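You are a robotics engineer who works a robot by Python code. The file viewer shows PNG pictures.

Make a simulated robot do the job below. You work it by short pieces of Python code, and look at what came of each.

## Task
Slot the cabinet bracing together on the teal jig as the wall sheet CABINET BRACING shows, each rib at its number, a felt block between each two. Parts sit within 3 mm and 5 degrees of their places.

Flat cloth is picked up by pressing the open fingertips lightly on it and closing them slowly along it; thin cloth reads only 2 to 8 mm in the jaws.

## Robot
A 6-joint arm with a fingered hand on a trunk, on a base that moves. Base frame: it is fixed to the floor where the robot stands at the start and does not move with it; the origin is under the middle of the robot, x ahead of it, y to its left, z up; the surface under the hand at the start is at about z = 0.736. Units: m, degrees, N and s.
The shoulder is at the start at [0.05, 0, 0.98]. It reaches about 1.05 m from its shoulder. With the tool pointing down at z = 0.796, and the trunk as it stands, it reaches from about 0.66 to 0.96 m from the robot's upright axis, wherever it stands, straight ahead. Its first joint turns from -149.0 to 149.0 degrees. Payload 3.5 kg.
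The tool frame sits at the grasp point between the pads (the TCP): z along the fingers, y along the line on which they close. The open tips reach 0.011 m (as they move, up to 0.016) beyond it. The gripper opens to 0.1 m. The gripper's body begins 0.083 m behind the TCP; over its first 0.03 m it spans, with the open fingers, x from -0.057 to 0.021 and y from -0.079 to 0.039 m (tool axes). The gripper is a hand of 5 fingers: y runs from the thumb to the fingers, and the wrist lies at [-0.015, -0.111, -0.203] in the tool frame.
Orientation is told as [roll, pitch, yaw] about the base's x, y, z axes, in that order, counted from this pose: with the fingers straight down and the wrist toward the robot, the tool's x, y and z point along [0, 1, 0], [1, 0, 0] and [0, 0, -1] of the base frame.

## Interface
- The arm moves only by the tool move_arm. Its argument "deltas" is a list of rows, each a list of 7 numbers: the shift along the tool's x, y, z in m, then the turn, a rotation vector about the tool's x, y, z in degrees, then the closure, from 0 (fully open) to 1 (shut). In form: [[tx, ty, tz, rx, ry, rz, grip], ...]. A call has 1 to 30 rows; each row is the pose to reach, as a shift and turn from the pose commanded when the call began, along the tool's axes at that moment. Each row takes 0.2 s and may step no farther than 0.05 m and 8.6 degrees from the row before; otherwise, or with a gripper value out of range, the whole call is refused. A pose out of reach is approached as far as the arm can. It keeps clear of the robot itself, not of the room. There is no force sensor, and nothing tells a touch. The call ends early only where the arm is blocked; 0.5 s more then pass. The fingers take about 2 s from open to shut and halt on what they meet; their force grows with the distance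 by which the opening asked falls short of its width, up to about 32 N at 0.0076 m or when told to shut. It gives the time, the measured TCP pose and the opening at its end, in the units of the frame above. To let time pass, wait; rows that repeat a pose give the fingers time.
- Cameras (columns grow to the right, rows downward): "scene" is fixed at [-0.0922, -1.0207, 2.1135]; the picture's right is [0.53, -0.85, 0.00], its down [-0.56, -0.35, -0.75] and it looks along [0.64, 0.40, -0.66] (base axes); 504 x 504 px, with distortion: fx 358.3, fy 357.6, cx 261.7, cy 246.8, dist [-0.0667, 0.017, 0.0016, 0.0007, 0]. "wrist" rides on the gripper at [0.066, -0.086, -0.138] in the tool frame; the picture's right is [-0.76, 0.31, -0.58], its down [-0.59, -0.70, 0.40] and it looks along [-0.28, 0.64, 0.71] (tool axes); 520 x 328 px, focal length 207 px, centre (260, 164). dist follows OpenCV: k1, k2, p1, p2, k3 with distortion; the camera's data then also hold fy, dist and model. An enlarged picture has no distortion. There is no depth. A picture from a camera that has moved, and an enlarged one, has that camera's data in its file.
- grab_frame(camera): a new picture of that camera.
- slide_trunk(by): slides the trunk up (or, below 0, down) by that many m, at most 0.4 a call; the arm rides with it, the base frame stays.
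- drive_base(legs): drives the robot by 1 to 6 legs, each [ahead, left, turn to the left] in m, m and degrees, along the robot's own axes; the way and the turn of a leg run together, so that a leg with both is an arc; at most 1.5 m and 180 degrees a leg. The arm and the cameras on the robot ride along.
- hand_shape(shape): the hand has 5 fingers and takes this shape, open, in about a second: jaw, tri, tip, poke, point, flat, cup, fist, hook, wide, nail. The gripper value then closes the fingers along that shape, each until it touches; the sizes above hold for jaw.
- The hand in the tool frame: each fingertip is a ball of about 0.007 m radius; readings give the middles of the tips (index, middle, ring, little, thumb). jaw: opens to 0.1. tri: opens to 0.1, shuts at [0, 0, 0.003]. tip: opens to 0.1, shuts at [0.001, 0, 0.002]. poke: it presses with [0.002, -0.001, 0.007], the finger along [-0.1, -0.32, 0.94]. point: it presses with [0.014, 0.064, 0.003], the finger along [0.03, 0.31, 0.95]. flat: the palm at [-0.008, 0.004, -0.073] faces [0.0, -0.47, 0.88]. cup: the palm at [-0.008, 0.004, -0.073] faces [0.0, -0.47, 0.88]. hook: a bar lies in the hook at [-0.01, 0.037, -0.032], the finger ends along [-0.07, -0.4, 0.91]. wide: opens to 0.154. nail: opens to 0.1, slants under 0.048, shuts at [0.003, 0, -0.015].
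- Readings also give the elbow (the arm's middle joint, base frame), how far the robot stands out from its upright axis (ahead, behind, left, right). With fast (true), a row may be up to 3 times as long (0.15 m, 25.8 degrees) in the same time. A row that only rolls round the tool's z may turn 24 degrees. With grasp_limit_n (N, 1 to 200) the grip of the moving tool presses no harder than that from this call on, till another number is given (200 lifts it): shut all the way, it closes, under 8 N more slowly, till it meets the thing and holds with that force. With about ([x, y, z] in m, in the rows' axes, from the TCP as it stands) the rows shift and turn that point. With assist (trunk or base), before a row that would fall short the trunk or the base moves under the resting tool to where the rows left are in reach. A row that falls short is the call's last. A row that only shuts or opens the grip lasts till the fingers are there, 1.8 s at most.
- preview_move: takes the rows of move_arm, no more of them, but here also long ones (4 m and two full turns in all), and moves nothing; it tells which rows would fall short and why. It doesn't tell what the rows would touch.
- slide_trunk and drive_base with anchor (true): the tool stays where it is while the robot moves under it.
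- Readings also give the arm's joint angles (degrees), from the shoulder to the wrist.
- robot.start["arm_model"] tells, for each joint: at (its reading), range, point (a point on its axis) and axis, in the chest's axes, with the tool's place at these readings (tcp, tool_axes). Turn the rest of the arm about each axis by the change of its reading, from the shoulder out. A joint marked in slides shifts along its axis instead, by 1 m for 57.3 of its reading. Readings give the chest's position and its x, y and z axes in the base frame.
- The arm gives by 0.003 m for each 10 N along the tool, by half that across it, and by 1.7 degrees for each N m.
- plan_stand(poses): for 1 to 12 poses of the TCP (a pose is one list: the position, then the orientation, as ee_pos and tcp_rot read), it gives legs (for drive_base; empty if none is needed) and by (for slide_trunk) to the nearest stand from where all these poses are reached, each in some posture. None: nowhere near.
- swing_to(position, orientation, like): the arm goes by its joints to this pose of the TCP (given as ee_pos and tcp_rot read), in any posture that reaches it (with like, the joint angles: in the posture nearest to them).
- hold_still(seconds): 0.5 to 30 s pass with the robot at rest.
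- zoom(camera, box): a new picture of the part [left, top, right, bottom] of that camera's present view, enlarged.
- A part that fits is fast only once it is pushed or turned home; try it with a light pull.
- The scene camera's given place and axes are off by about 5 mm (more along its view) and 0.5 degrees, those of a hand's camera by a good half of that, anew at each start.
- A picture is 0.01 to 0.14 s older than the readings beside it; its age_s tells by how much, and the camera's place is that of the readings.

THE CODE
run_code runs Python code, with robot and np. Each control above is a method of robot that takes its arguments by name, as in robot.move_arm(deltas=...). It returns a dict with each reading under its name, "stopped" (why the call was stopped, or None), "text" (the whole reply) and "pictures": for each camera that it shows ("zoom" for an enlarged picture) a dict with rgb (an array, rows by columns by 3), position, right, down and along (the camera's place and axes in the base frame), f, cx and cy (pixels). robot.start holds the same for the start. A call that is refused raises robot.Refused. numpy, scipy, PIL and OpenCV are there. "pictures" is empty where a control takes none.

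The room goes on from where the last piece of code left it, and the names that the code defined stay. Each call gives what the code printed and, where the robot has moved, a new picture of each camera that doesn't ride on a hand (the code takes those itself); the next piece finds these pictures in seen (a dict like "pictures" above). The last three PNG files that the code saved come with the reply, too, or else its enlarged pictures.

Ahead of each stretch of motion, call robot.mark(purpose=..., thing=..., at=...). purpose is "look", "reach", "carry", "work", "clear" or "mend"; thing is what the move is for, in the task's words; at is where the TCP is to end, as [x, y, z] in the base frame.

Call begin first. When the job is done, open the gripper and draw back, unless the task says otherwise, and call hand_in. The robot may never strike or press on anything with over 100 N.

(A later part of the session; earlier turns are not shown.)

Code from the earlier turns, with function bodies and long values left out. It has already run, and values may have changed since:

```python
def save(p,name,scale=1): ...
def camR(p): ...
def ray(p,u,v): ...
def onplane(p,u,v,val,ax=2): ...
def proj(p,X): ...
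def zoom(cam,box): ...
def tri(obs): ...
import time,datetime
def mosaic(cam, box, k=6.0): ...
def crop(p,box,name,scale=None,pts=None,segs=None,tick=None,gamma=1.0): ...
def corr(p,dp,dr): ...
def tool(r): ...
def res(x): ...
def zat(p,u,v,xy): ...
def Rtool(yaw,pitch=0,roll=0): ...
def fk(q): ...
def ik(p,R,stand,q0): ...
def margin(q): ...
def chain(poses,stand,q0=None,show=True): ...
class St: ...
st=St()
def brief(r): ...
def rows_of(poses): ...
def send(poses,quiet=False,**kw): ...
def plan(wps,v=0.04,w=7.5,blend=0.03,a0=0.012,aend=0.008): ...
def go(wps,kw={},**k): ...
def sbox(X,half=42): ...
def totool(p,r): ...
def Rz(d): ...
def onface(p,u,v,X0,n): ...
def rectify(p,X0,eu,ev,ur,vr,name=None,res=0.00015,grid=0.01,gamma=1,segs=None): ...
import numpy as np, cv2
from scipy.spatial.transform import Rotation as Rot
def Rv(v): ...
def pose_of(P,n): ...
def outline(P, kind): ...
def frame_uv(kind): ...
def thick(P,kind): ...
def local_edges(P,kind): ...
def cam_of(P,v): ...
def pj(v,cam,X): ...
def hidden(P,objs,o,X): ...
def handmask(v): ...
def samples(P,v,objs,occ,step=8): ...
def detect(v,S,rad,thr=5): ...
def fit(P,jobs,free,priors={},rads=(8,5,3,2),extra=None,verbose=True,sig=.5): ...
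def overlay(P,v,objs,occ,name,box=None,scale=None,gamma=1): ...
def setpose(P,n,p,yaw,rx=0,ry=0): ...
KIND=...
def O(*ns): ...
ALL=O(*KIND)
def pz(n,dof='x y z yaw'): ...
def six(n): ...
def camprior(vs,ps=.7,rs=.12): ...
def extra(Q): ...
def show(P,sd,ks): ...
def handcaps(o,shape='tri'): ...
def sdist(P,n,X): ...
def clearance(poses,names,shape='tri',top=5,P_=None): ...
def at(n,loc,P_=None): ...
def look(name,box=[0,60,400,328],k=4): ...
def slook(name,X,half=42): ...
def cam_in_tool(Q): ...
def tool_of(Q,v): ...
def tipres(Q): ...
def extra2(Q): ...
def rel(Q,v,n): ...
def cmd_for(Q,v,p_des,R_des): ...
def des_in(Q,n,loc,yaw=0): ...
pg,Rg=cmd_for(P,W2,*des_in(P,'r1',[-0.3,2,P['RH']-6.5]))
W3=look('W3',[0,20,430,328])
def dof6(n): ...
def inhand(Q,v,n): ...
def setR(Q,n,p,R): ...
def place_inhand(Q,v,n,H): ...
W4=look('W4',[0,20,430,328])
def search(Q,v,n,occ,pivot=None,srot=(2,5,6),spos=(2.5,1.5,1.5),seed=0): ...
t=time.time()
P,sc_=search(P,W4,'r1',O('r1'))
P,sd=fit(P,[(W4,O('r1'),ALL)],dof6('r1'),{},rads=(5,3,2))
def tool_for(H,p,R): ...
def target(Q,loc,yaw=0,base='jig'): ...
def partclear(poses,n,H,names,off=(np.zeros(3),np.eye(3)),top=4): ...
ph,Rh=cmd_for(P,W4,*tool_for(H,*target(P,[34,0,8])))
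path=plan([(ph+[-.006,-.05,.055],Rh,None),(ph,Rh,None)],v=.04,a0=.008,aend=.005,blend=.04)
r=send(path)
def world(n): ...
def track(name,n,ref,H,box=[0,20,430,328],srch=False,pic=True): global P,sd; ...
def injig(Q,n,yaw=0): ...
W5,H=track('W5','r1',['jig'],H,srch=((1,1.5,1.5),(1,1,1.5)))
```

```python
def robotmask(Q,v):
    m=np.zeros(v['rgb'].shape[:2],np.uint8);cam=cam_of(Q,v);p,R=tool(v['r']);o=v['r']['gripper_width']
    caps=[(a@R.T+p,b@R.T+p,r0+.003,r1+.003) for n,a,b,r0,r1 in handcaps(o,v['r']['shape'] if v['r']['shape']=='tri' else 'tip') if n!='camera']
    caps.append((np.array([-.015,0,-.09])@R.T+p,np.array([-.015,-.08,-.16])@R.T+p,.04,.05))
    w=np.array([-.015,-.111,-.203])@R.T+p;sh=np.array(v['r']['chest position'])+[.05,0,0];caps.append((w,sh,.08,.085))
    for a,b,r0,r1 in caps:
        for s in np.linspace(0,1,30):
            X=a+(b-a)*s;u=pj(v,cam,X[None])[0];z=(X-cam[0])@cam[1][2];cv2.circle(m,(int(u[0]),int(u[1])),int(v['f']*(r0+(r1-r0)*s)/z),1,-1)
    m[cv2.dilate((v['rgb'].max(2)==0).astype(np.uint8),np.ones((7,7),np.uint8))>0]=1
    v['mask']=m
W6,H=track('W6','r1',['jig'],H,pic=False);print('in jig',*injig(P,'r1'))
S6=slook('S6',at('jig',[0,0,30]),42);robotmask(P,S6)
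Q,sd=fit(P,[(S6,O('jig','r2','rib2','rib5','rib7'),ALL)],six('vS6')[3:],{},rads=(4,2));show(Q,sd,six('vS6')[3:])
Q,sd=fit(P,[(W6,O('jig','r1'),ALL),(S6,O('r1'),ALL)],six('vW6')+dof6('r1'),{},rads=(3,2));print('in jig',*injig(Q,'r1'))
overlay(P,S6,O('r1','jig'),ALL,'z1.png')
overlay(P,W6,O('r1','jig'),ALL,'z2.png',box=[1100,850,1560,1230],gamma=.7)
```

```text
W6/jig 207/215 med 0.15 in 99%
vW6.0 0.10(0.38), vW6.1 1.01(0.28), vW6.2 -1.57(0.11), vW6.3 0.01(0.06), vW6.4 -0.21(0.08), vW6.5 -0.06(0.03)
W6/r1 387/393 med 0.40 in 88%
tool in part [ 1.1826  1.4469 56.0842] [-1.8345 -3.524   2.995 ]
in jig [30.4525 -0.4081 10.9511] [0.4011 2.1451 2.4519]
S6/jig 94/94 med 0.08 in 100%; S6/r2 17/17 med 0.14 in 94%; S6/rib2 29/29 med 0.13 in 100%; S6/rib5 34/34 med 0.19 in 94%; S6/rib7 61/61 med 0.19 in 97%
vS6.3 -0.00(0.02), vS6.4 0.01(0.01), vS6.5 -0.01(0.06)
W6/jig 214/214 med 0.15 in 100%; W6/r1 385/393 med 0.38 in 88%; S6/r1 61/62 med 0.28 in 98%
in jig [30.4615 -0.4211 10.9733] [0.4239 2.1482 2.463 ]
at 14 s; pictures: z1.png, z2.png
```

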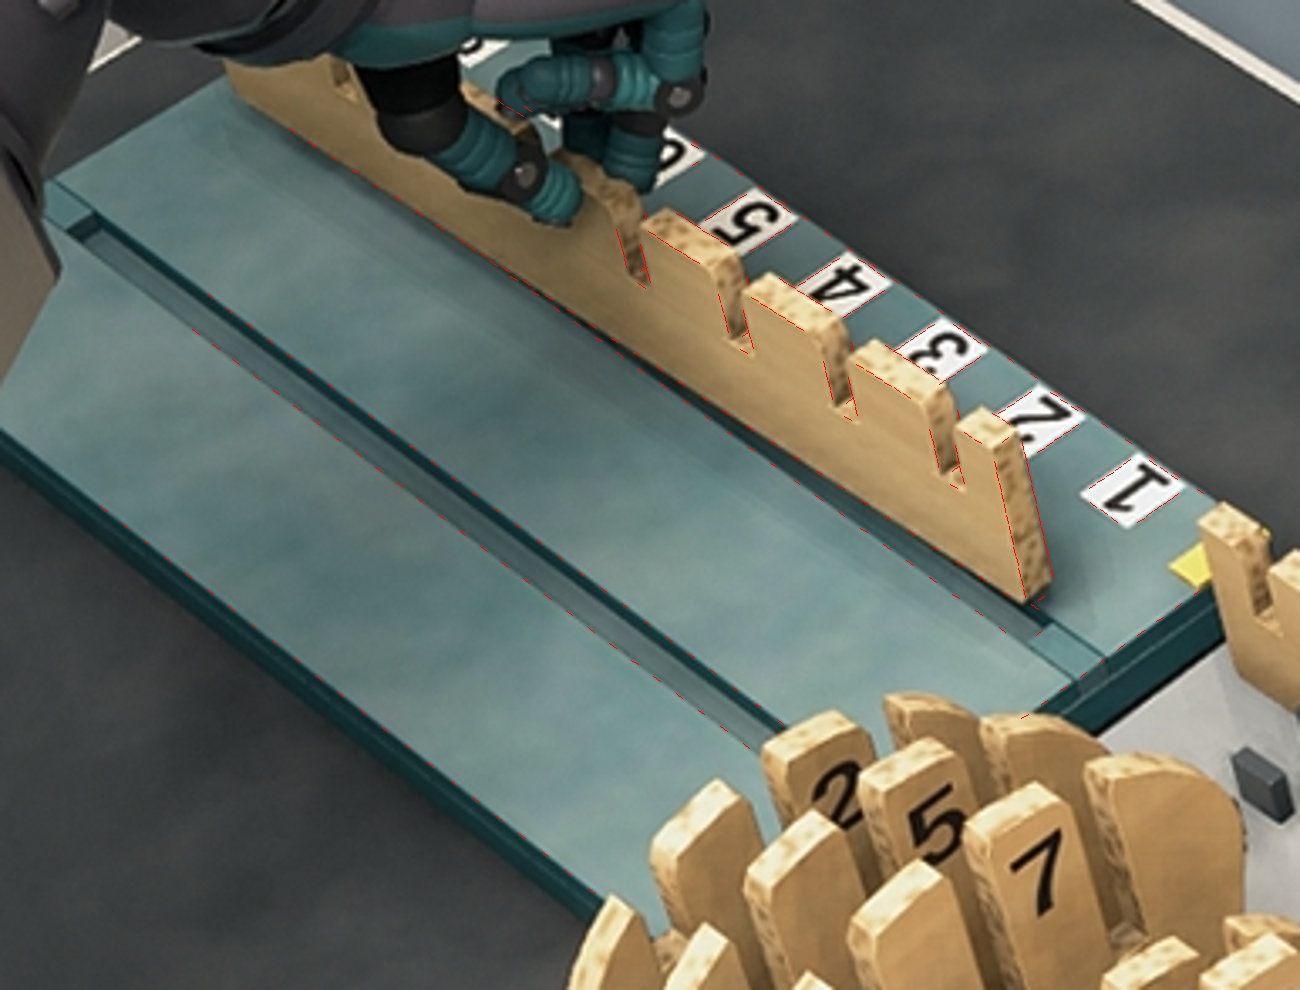

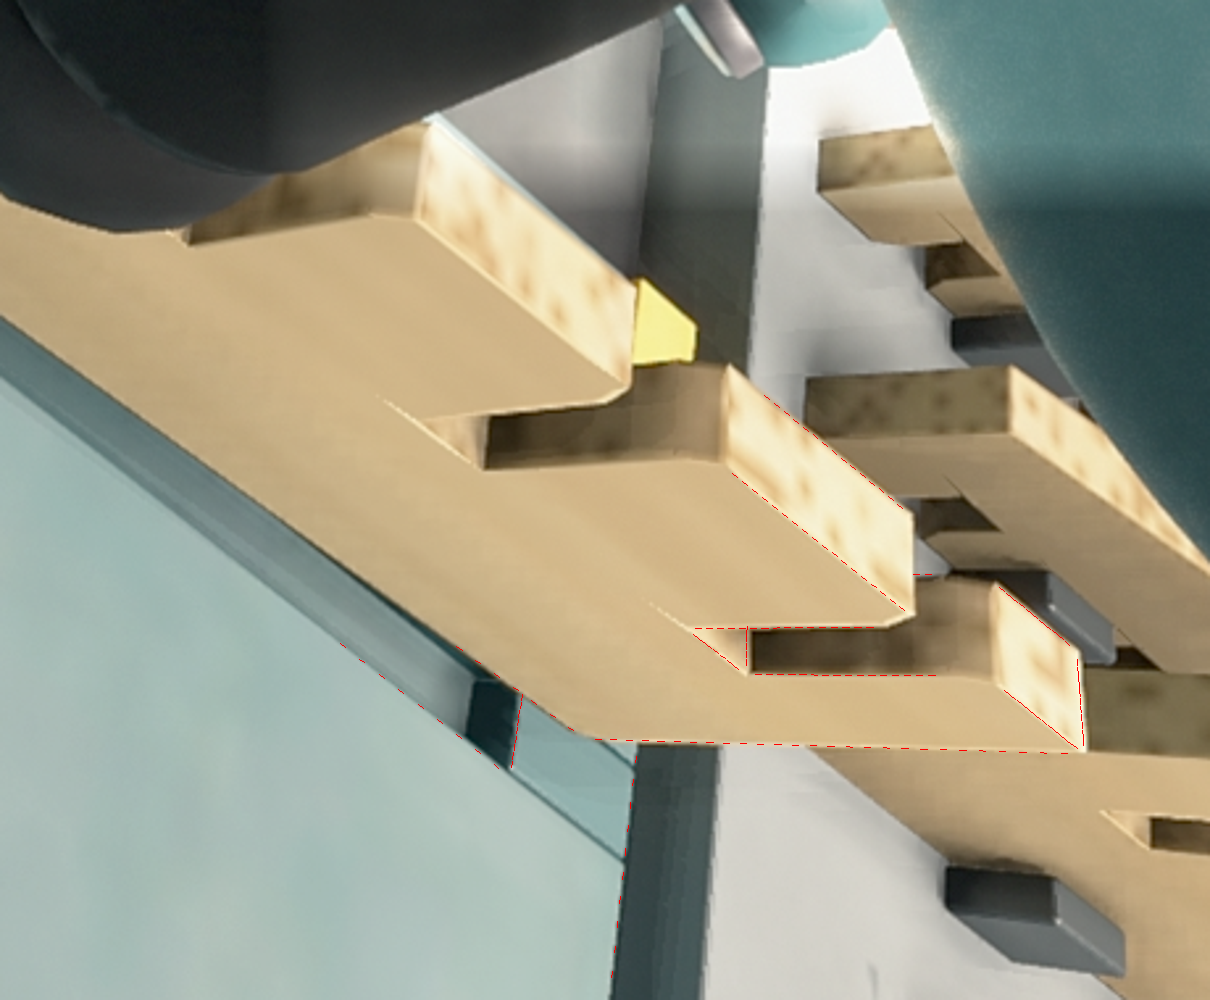

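```python
def correct(Q,v,n,loc,yaw=0,keep='y'):
    """command that brings the part to loc in the jig frame; the lean about the part's own hanging axis is left as it is"""
    H=inhand(Q,v,n);pos,e=injig(Q,n,yaw);p,R=pose_of(Q,'jig')
    ee=[e[0] if 'x' in keep else 0,e[1] if 'y' in keep else 0,0]
    Rd=R@Rot.from_euler('xyz',ee,degrees=True).as_matrix()@Rz(yaw)
    return cmd_for(Q,v,*tool_for(H,p+R@np.array(loc,float)/1000,Rd))
pc,Rc=correct(P,W6,'r1',[34,0,3])
r=go([(pc,Rc,None)],v=.004,w=1.0,a0=.003,aend=.002);print(r['fingertips'])
W7,H=track('W7','r1',['jig'],H,srch=((.5,1,1),(.7,.5,.7)));print('in jig',*injig(P,'r1'))
```

```text
t 15.0 pos [0.7275, 0.2873, 0.8191] rot [-1.8, -1.7, -3.9] w 0.0065 q [-27.0, 93.6, 0.0, 8.6, -22.9, -61.7, 35.6] chest [0.0006, 0.0019, 0.979] stopped None
   meas-cmd mm [ 1.6 -1.   0.3] deg [ 0.16 -0.05  0.17]
[[0.0092, 0.0083, 0.0035], [-0.0063, 0.008, 0.0041], [-0.0226, -0.0189, -0.0541], [-0.0316, -0.0174, -0.0615], [-0.0012, -0.0101, 0.0015]]
W7/jig 227/230 med 0.13 in 100%
vW7.0 0.28(0.31), vW7.1 1.01(0.27), vW7.2 -1.66(0.10), vW7.3 0.04(0.07), vW7.4 -0.14(0.07), vW7.5 0.02(0.03)
search 0.8710782804339442
W7/r1 357/363 med 0.35 in 89%
tool in part [ 2.0407  3.2375 56.365 ] [-0.1493 -2.5993  2.799 ]
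in jig [34.8814 -2.9783  0.7024] [-1.6752  0.7711  0.3733]
at 15 s; pictures: scene, z1.png
```

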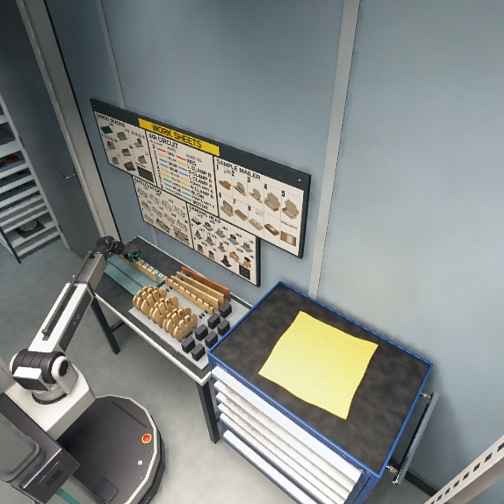

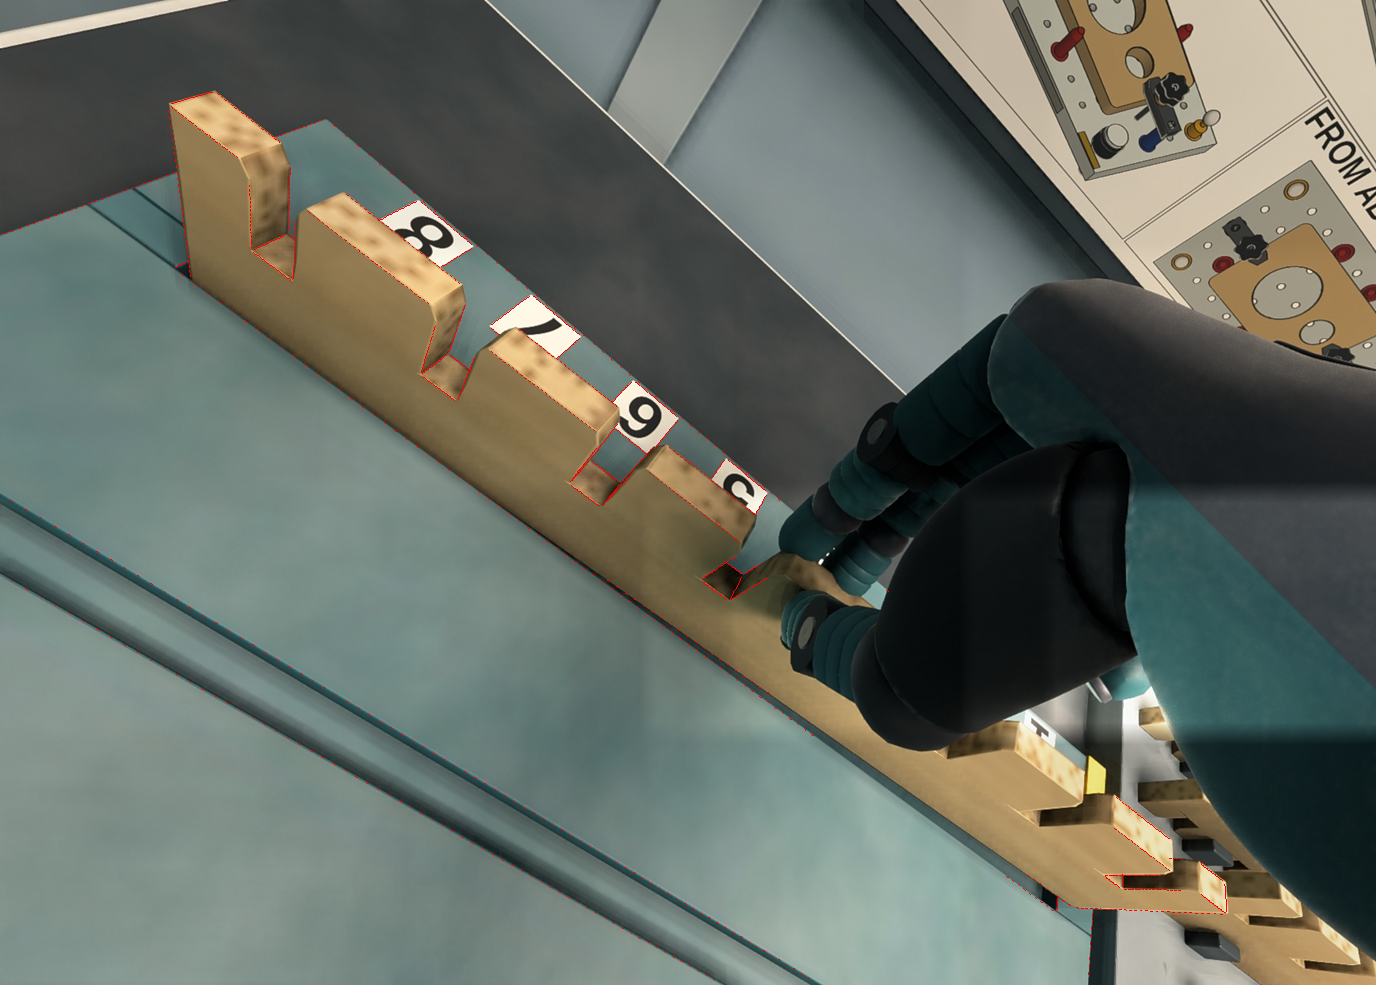

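```python
p1,R1=correct(P,W7,'r1',[34,0.2,0.2],keep='xy')
p2,R2=correct(P,W7,'r1',[34,0.2,-7.5],keep='y')
r=go([(p1,R1,None),(p2,R2,None)],v=.003,w=1.0,a0=.002,aend=.002,blend=.001);print(r['fingertips'])
W8,H=track('W8','r1',['jig'],H,srch=((.7,1,1),(.7,.7,1.5)));print('in jig',*injig(P,'r1'))
```

```text
t 16.3 pos [0.7267, 0.2899, 0.813] rot [-0.3, -2.0, -4.6] w 0.0064 q [-26.9, 93.0, 0.0, 8.4, -22.4, -60.5, 36.8] chest [0.0002, 0.0019, 0.9791] stopped None
   meas-cmd mm [ 1.4 -0.   2.3] deg [-0.03 -0.26 -0.09]
[[0.0075, 0.0092, 0.003], [-0.0063, 0.008, 0.0041], [-0.0226, -0.0189, -0.0541], [-0.0316, -0.0174, -0.0615], [-0.0026, -0.0088, 0.0025]]
W8/jig 246/251 med 0.17 in 100%
vW8.0 0.28(0.28), vW8.1 -0.35(0.27), vW8.2 0.06(0.09), vW8.3 -0.05(0.07), vW8.4 -0.18(0.07), vW8.5 -0.03(0.03)
search 0.8516148931668115
W8/r1 341/348 med 0.40 in 88%
tool in part [ 1.9737  3.9398 56.0946] [ 0.6079 -2.6696  2.3514]
in jig [34.2766 -1.3476 -4.6302] [-0.9544  0.6344  0.1717]
at 16 s; pictures: scene, z1.png
```

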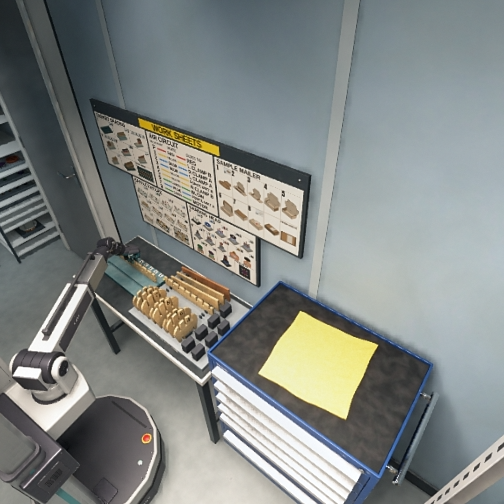

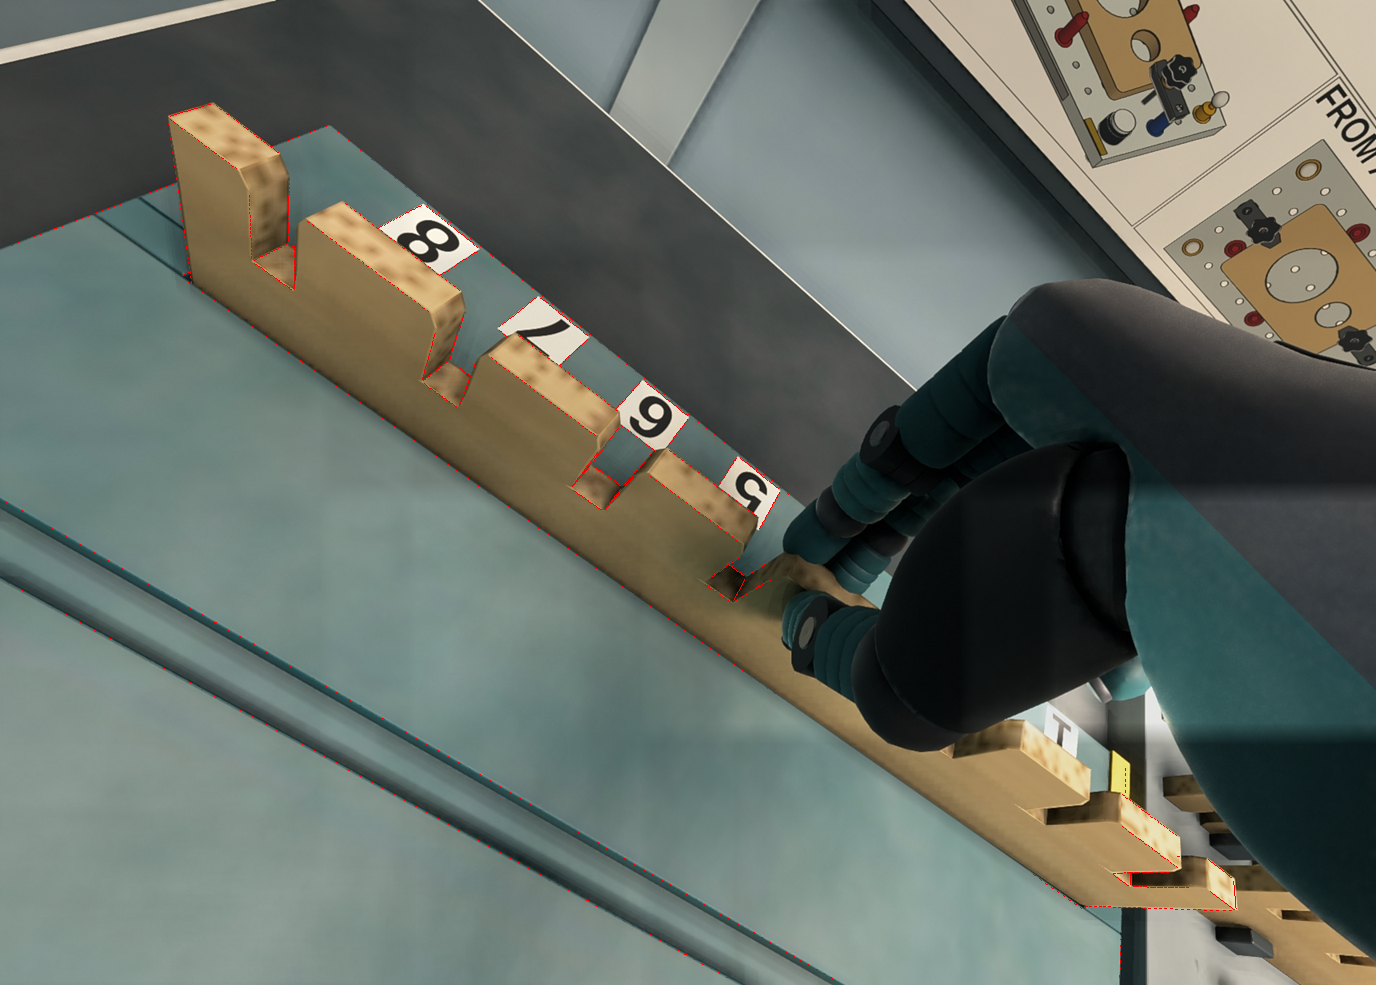

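```python
robot.mark(purpose='work',thing='first bottom rail',at=at('jig',[36,3,48]).round(4).tolist())
p2,R2=correct(P,W8,'r1',[34,0.6,-8.0],keep='y')
r=go([(p2,R2,None)],v=.003,w=1.0,a0=.002,aend=.002,blend=.001);print(r['fingertips'])
W9,H=track('W9','r1',['jig'],H,srch=((.7,.7,.7),(.7,.7,1.5)));print('in jig',*injig(P,'r1'))
```

```text
t 17.2 pos [0.726, 0.2892, 0.8096] rot [0.7, -2.0, -4.7] w 0.0064 q [-26.8, 92.6, 0.0, 8.3, -21.8, -59.7, 37.2] chest [-0.0009, 0.0003, 0.9801] stopped None
   meas-cmd mm [ 0.9 -1.8  2.2] deg [ 0.02 -0.22  0.02]
[[0.0075, 0.0092, 0.003], [-0.0052, 0.0086, 0.004], [-0.0226, -0.0189, -0.0541], [-0.0316, -0.0174, -0.0615], [-0.0009, -0.0099, 0.0018]]
W9/jig 246/253 med 0.15 in 100%
vW9.0 -0.02(0.27), vW9.1 0.52(0.26), vW9.2 -0.58(0.09), vW9.3 -0.02(0.06), vW9.4 -0.13(0.07), vW9.5 0.01(0.03)
search 0.8244828406887441
W9/r1 338/346 med 0.36 in 88%
tool in part [ 2.2637  3.5557 55.787 ] [ 0.5796 -1.9807  2.2808]
in jig [34.0784 -0.1944 -7.6005] [ 0.0532 -0.0722  0.16  ]
at 17 s; pictures: scene, z1.png
```

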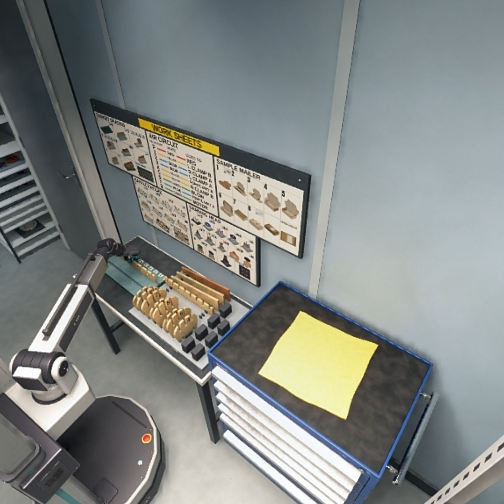

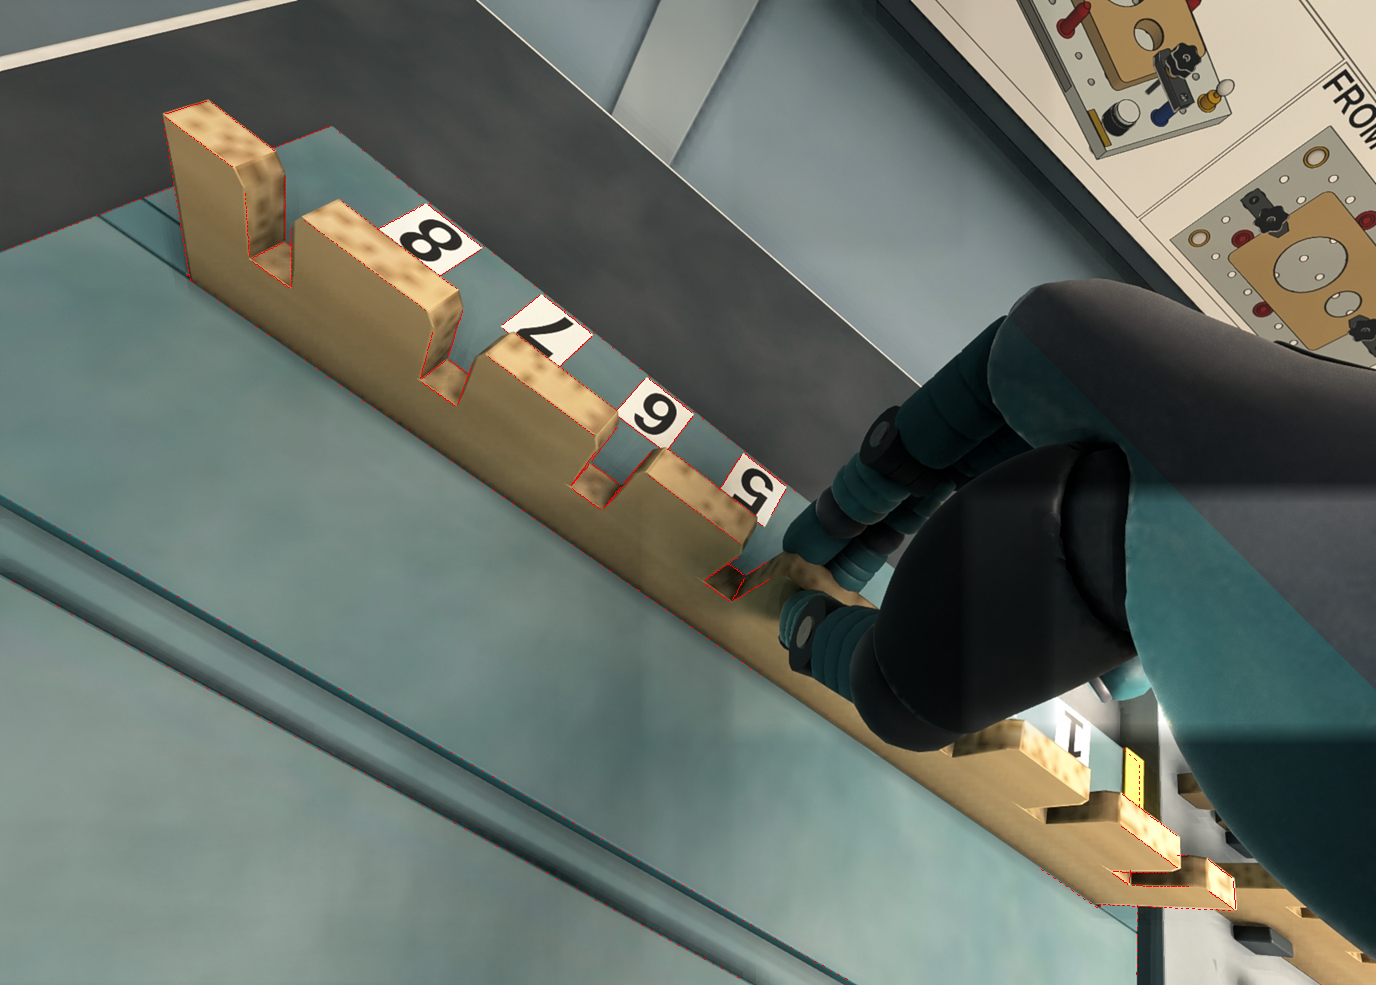

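```python
robot.mark(purpose='clear',thing='first bottom rail',at=(st.p+[0,0,.03]).round(4).tolist())
r=send([(st.p,st.R,.81)])
OFF=dict(p=np.zeros(3),R=np.eye(3))
def upd_off(v,a=1.0):
    pa,Ra=tool_of(P,v);pc,Rc=v['cmd'];OFF['p']=pc-pa;OFF['R']=Ra.T@Rc
def C(p,R): return np.array(p)+OFF['p'],R@OFF['R']
def A_(path): return [(p-OFF['p'],R@OFF['R'].T,g) for p,R,g in path]
upd_off(W3);print(OFF['p'])
g2,Rg=C(*des_in(P,'r2',[1.6,0,P['RH']-7]))
robot.mark(purpose='reach',thing='second bottom rail',at=g2.round(4).tolist())
path=plan([(st.p+[0,0,.05],None,.81),(g2+[0,0,.06],Rg,.82),(g2+[0,0,.028],Rg,.82)],blend=.03)
clearance(A_(path[1:]),list(KIND));print(len(path))
r=send(path)
def locate(name,ref,box=[0,20,430,328],pic=True,k=4):
    global P,sd
    v=look(name,box,k)
    P,sd=fit(P,[(v,O(*ref),ALL)],six('v'+name),{k:(0,1.5 if i<3 else .3) for i,k in enumerate(six('v'+name))},rads=(12,8,4,2));show(P,sd,six('v'+name))
    if pic: overlay(P,v,ALL,ALL,'z1.png',box=[0,0,v['rgb'].shape[1],v['rgb'].shape[0]],scale=.8)
    return v
W10=locate('W10',['r2','tA','tB','sp','rib3','rib7','rib8','rib5','rib2','jig']);print(rel(P,W10,'r2'))
S10=slook('S10',at('jig',[0,0,30]),42);robotmask(P,S10)
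Q,sd=fit(P,[(S10,O('r1'),ALL)],dof6('r1'),{k:(P[k],1) for k in dof6('r1')},rads=(3,2));print('r1 in jig',*injig(Q,'r1'))
overlay(Q,S10,O('r1','jig'),ALL,'z2.png')
```

```text
t 18.7 pos [0.7248, 0.2914, 0.8073] rot [0.6, -1.9, -4.7] w 0.0215 q [-26.8, 92.4, 0.0, 8.3, -21.7, -59.5, 37.2] chest [-0.0009, 0.0003, 0.9782] stopped None
   meas-cmd mm [-0.3  0.4 -0.1] deg [-0.07 -0.12  0.02]
[-0.0022  0.0019 -0.0006]
clear mm: [('r2', 'thumb', 13.0), ('r2', 'middle', 14.1), ('r2', 'index', 14.4), ('tA', 'middle', 16.9), ('tA', 'index', 19.1)]
15
t 22.2 pos [0.7064, -0.1027, 0.8371] rot [0.0, 0.4, -6.1] w 0.0165 q [11.1, 96.2, 0.0, 4.6, 3.5, -59.8, -5.7] chest [-0.001, 0.0002, 0.9801] stopped None
   meas-cmd mm [ 1.6 -2.  -1.4] deg [ 0.03  0.12 -0.09]
W10/r2 332/334 med 0.29 in 93%; W10/tA 106/111 med 0.19 in 92%; W10/tB 97/101 med 0.27 in 95%; W10/sp 75/75 med 0.35 in 99%; W10/rib3 16/16 med 0.24 in 94%; W10/rib5 27/27 med 0.18 in 100%; W10/jig 40/41 med 0.53 in 78%
vW10.0 1.68(0.07), vW10.1 0.19(0.07), vW10.2 -0.00(0.04), vW10.3 0.10(0.02), vW10.4 -0.11(0.02), vW10.5 -0.06(0.01)
(array([ 2.3231, -0.1492, 76.5494]), array([0.0642, 0.3327, 0.0664]))
S10/r1 43/43 med 0.08 in 98%
r1 in jig [34.0698 -0.3782 -7.8005] [ 0.0178 -0.012   0.1556]
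at 22 s; pictures: scene, z1.png, z2.png
```

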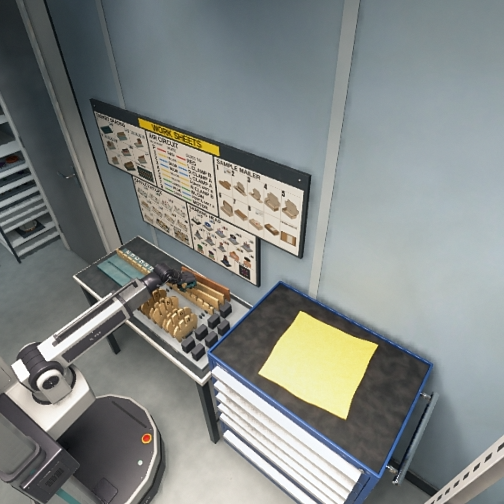

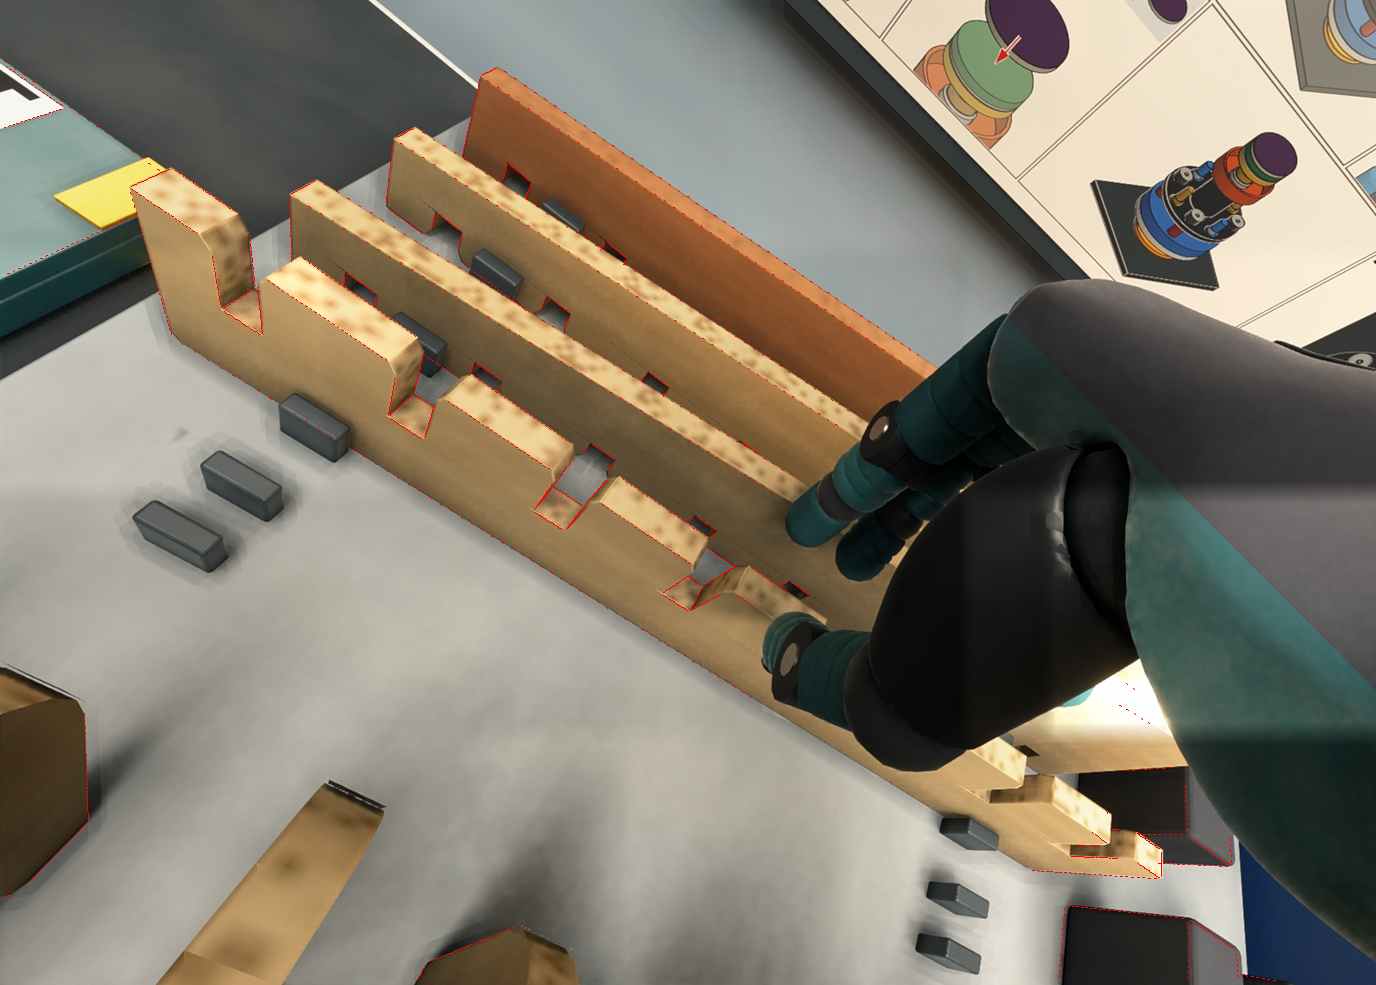

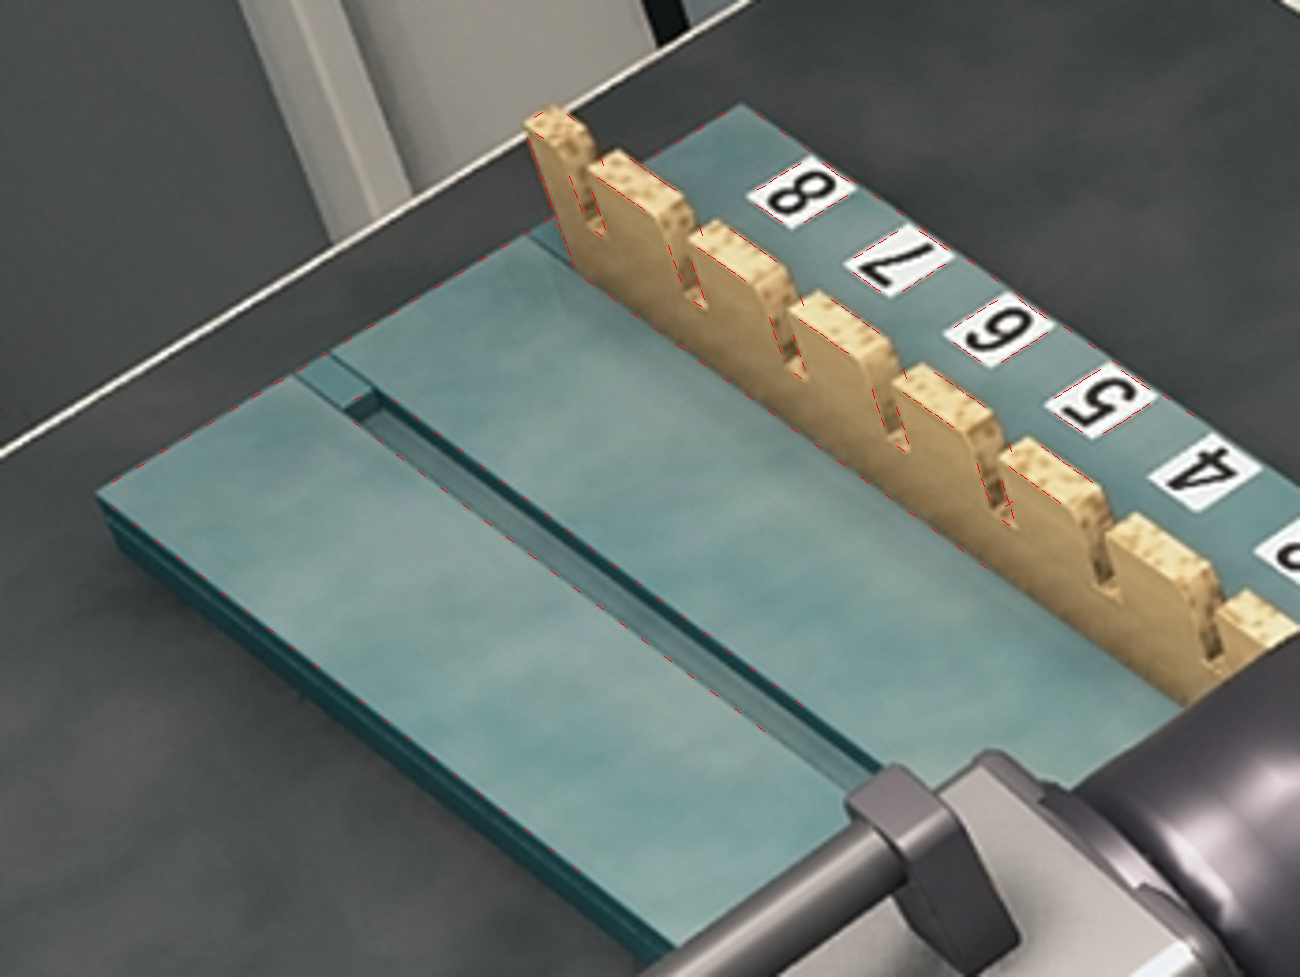

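```python
P.update({k:Q[k] for k in dof6('r1')})
pg,Rg=cmd_for(P,W10,*des_in(P,'r2',[1.6,0,P['RH']-7.5]))
path=plan([(np.r_[pg[:2],st.p[2]-.010],Rg,.82),(pg,Rg,.82)],v=.015,a0=.008,aend=.005,blend=.005)
r=send(path)
r=send([(pg,Rg,1.0)]*4,grasp_limit_n=14); print(r['fingertips'])
REFT=['tA','tB','sp','rib3','rib7','rib8','rib5','rib2','jig']
W11=locate('W11',REFT,pic=False)
P,sd=fit(P,[(W11,O('r2'),ALL)],dof6('r2'),{},rads=(10,6,4,2));show(P,sd,dof6('r2'));print(rel(P,W11,'r2'))
H=inhand(P,W11,'r2')
overlay(P,W11,ALL,ALL,'z1.png',box=[500,400,1400,1000])
```

```text
t 23.2 pos [0.7057, -0.1037, 0.8097] rot [0.0, 0.4, -6.1] w 0.0165 q [11.1, 93.5, 0.0, 4.4, 3.7, -57.1, -6.0] chest [-0.001, 0.0002, 0.9801] stopped None
   meas-cmd mm [ 1.7 -3.2 -2.3] deg [ 0.13  0.44 -0.02]
t 24.9 pos [0.7057, -0.1036, 0.8095] rot [0.0, 0.4, -6.1] w 0.0049 q [11.1, 93.5, 0.0, 4.4, 3.7, -57.0, -6.0] chest [-0.0009, 0.0002, 0.9801] stopped None
   meas-cmd mm [ 1.7 -3.1 -2.5] deg [ 0.13  0.44 -0.02]
[[0.0086, 0.0093, 0.003], [-0.009, 0.0096, 0.0029], [-0.0224, -0.0191, -0.049], [-0.0306, -0.0185, -0.0588], [0.0, -0.0091, 0.0025]]
W11/tA 80/83 med 0.27 in 96%; W11/tB 89/89 med 0.31 in 97%; W11/sp 69/69 med 0.44 in 90%; W11/rib3 13/14 med 0.07 in 100%; W11/rib5 25/25 med 0.05 in 100%; W11/jig 19/24 med 0.15 in 79%
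vW11.0 0.60(0.10), vW11.1 0.41(0.13), vW11.2 0.48(0.04), vW11.3 0.04(0.03), vW11.4 -0.02(0.03), vW11.5 0.03(0.02)
W11/r2 389/393 med 0.41 in 93%
r2.x 704.63(0.04), r2.y -102.39(0.03), r2.z 760.64(0.06), r2.yaw -6.12(0.01), r2.rx 0.00(0.03), r2.ry 1.01(0.05)
(array([ 1.3278, -0.4736, 49.913 ]), array([ 0.0982, -0.7345,  0.0488]))
at 25 s; pictures: scene, z1.png
```

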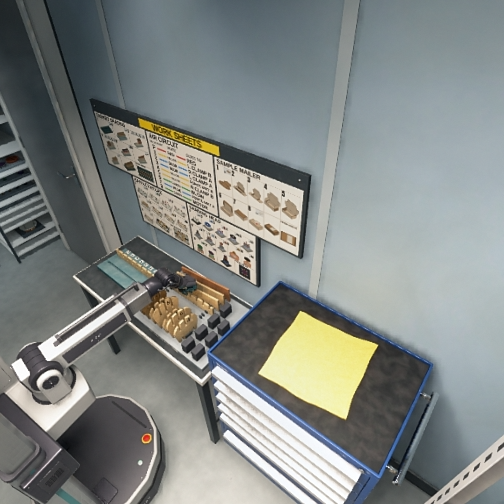

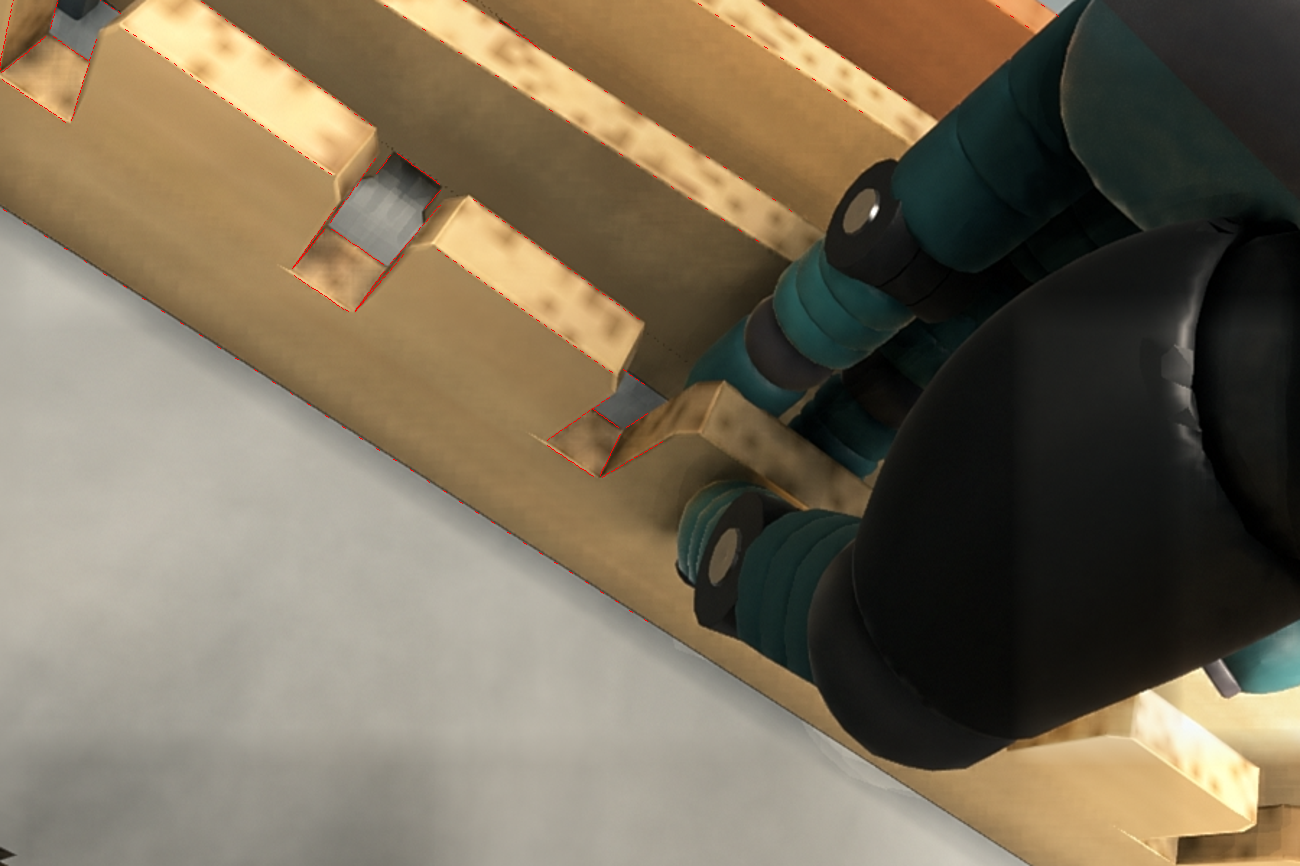

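```python
upd_off(W6)
ph,Rh=C(*tool_for(H,*target(P,[-34,0,11])))
Rh=Rtool(P['jig.yaw']+1.0)@OFF['R']
robot.mark(purpose='carry',thing='second bottom rail',at=(ph-[0,0,.018]).round(4).tolist())
path=plan([(pg+[0,0,.08],None,None),(ph+[.012,-.05,.06],Rh,None),(ph,Rh,None)],v=.04,a0=.006,aend=.005,blend=.04)
print(len(path));partclear(A_(path[3:]),'r2',H,list(KIND));clearance(A_(path[3:]),world('r2'))
r=send(path);print(r['fingertips'])
W12,H=track('W12','r2',['jig','r1'],H,srch=((2,4,5),(2.5,1.5,2)));print('in jig',*injig(P,'r2'))
```

```text
18
part clear mm: [('jig', 10.7), ('rib2', 14.1), ('rib5', 17.5), ('rib7', 22.4)]
clear mm: [('r1', 'middle', 41.1), ('r1', 'middle1', 45.4), ('r1', 'index', 46.2), ('jig', 'middle', 49.5), ('jig', 'thumb', 49.9)]
t 28.9 pos [0.6568, 0.2947, 0.8201] rot [-0.2, -0.3, -5.9] w 0.0042 q [-30.5, 94.3, 0.0, 5.4, -23.5, -64.8, 40.8] chest [-0.0005, 0.0006, 0.979] stopped None
   meas-cmd mm [ 0.5 -0.4 -0.6] deg [ 0.04 -0.02  0.16]
[[0.0084, 0.009, 0.0025], [-0.0093, 0.0089, 0.0023], [-0.024, -0.0186, -0.0544], [-0.0314, -0.0168, -0.0625], [-0.0001, -0.0098, 0.0032]]
W12/jig 178/194 med 0.16 in 85%; W12/r1 244/246 med 0.37 in 74%
vW12.0 1.33(0.18), vW12.1 1.67(0.18), vW12.2 0.29(0.07), vW12.3 -0.06(0.04), vW12.4 -0.24(0.05), vW12.5 0.02(0.02)
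search 0.8957070042744498
W12/r2 366/385 med 0.33 in 89%
tool in part [ 1.8191 -0.2548 49.9679] [ 0.8543  0.0681 -1.7248]
in jig [-34.4998  -1.5042   8.4788] [-1.0253 -0.4022  2.993 ]
at 29 s; pictures: scene, z1.png
```

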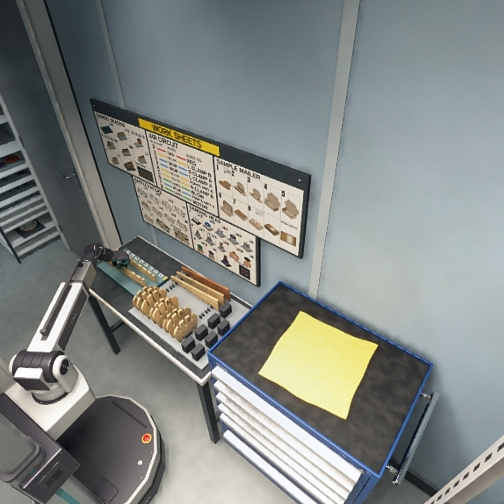

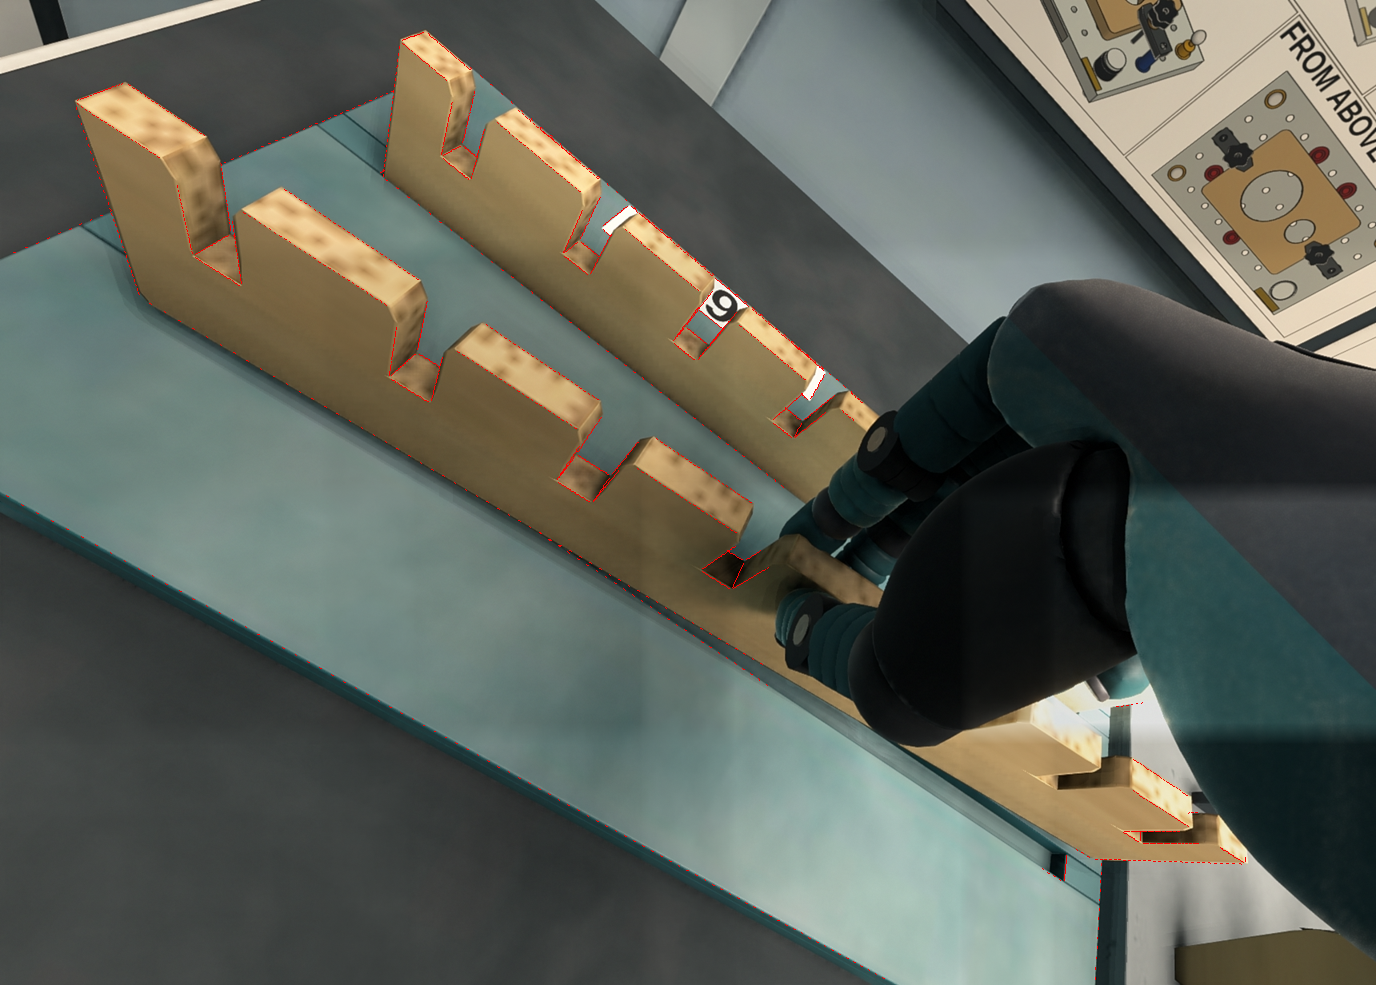

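```python
pc,Rc=correct(P,W12,'r2',[-34,-0.5,4.0],keep='xy')
r=go([(pc,Rc,None)],v=.004,w=1.0,a0=.003,aend=.002);print(r['fingertips'])
W13,H=track('W13','r2',['jig','r1'],H,srch=((.7,1,1),(.7,.5,.7)),pic=False);print('in jig',*injig(P,'r2'))
def ends(n,L=168,ax=1):
    p,R=pose_of(P,'jig');e=np.zeros(3);e[ax]=L
    print('ends',[(R.T@(at(n,s*e)-p)*1000).round(1) for s in(-1,1)])
ends('r2')
```

```text
t 30.0 pos [0.6557, 0.2958, 0.8155] rot [0.1, -0.1, -8.9] w 0.0042 q [-30.9, 93.8, 0.0, 5.6, -25.0, -65.7, 44.5] chest [-0.0005, 0.0006, 0.979] stopped None
   meas-cmd mm [-1.2 -0.2 -0.7] deg [0.37 0.13 0.16]
[[0.0084, 0.009, 0.0025], [-0.0093, 0.0089, 0.0023], [-0.024, -0.0186, -0.0544], [-0.0314, -0.0168, -0.0625], [-0.0001, -0.0098, 0.0032]]
W13/jig 178/178 med 0.10 in 92%; W13/r1 244/247 med 0.41 in 79%
vW13.0 1.09(0.18), vW13.1 0.78(0.17), vW13.2 -0.11(0.07), vW13.3 -0.01(0.04), vW13.4 -0.21(0.04), vW13.5 0.02(0.02)
search 0.898082114860655
W13/r2 377/386 med 0.34 in 91%
tool in part [ 1.844  -0.2461 49.9566] [ 0.8865  0.0105 -1.756 ]
in jig [-34.8659  -0.0331   3.9752] [-0.7351 -0.2465  0.0683]
ends [array([ -34.7, -168. ,    6.1]), array([-35.1, 168. ,   1.8])]
at 30 s; pictures: scene, 276_zoom.png, 277_zoom.png, 278_zoom.png
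```

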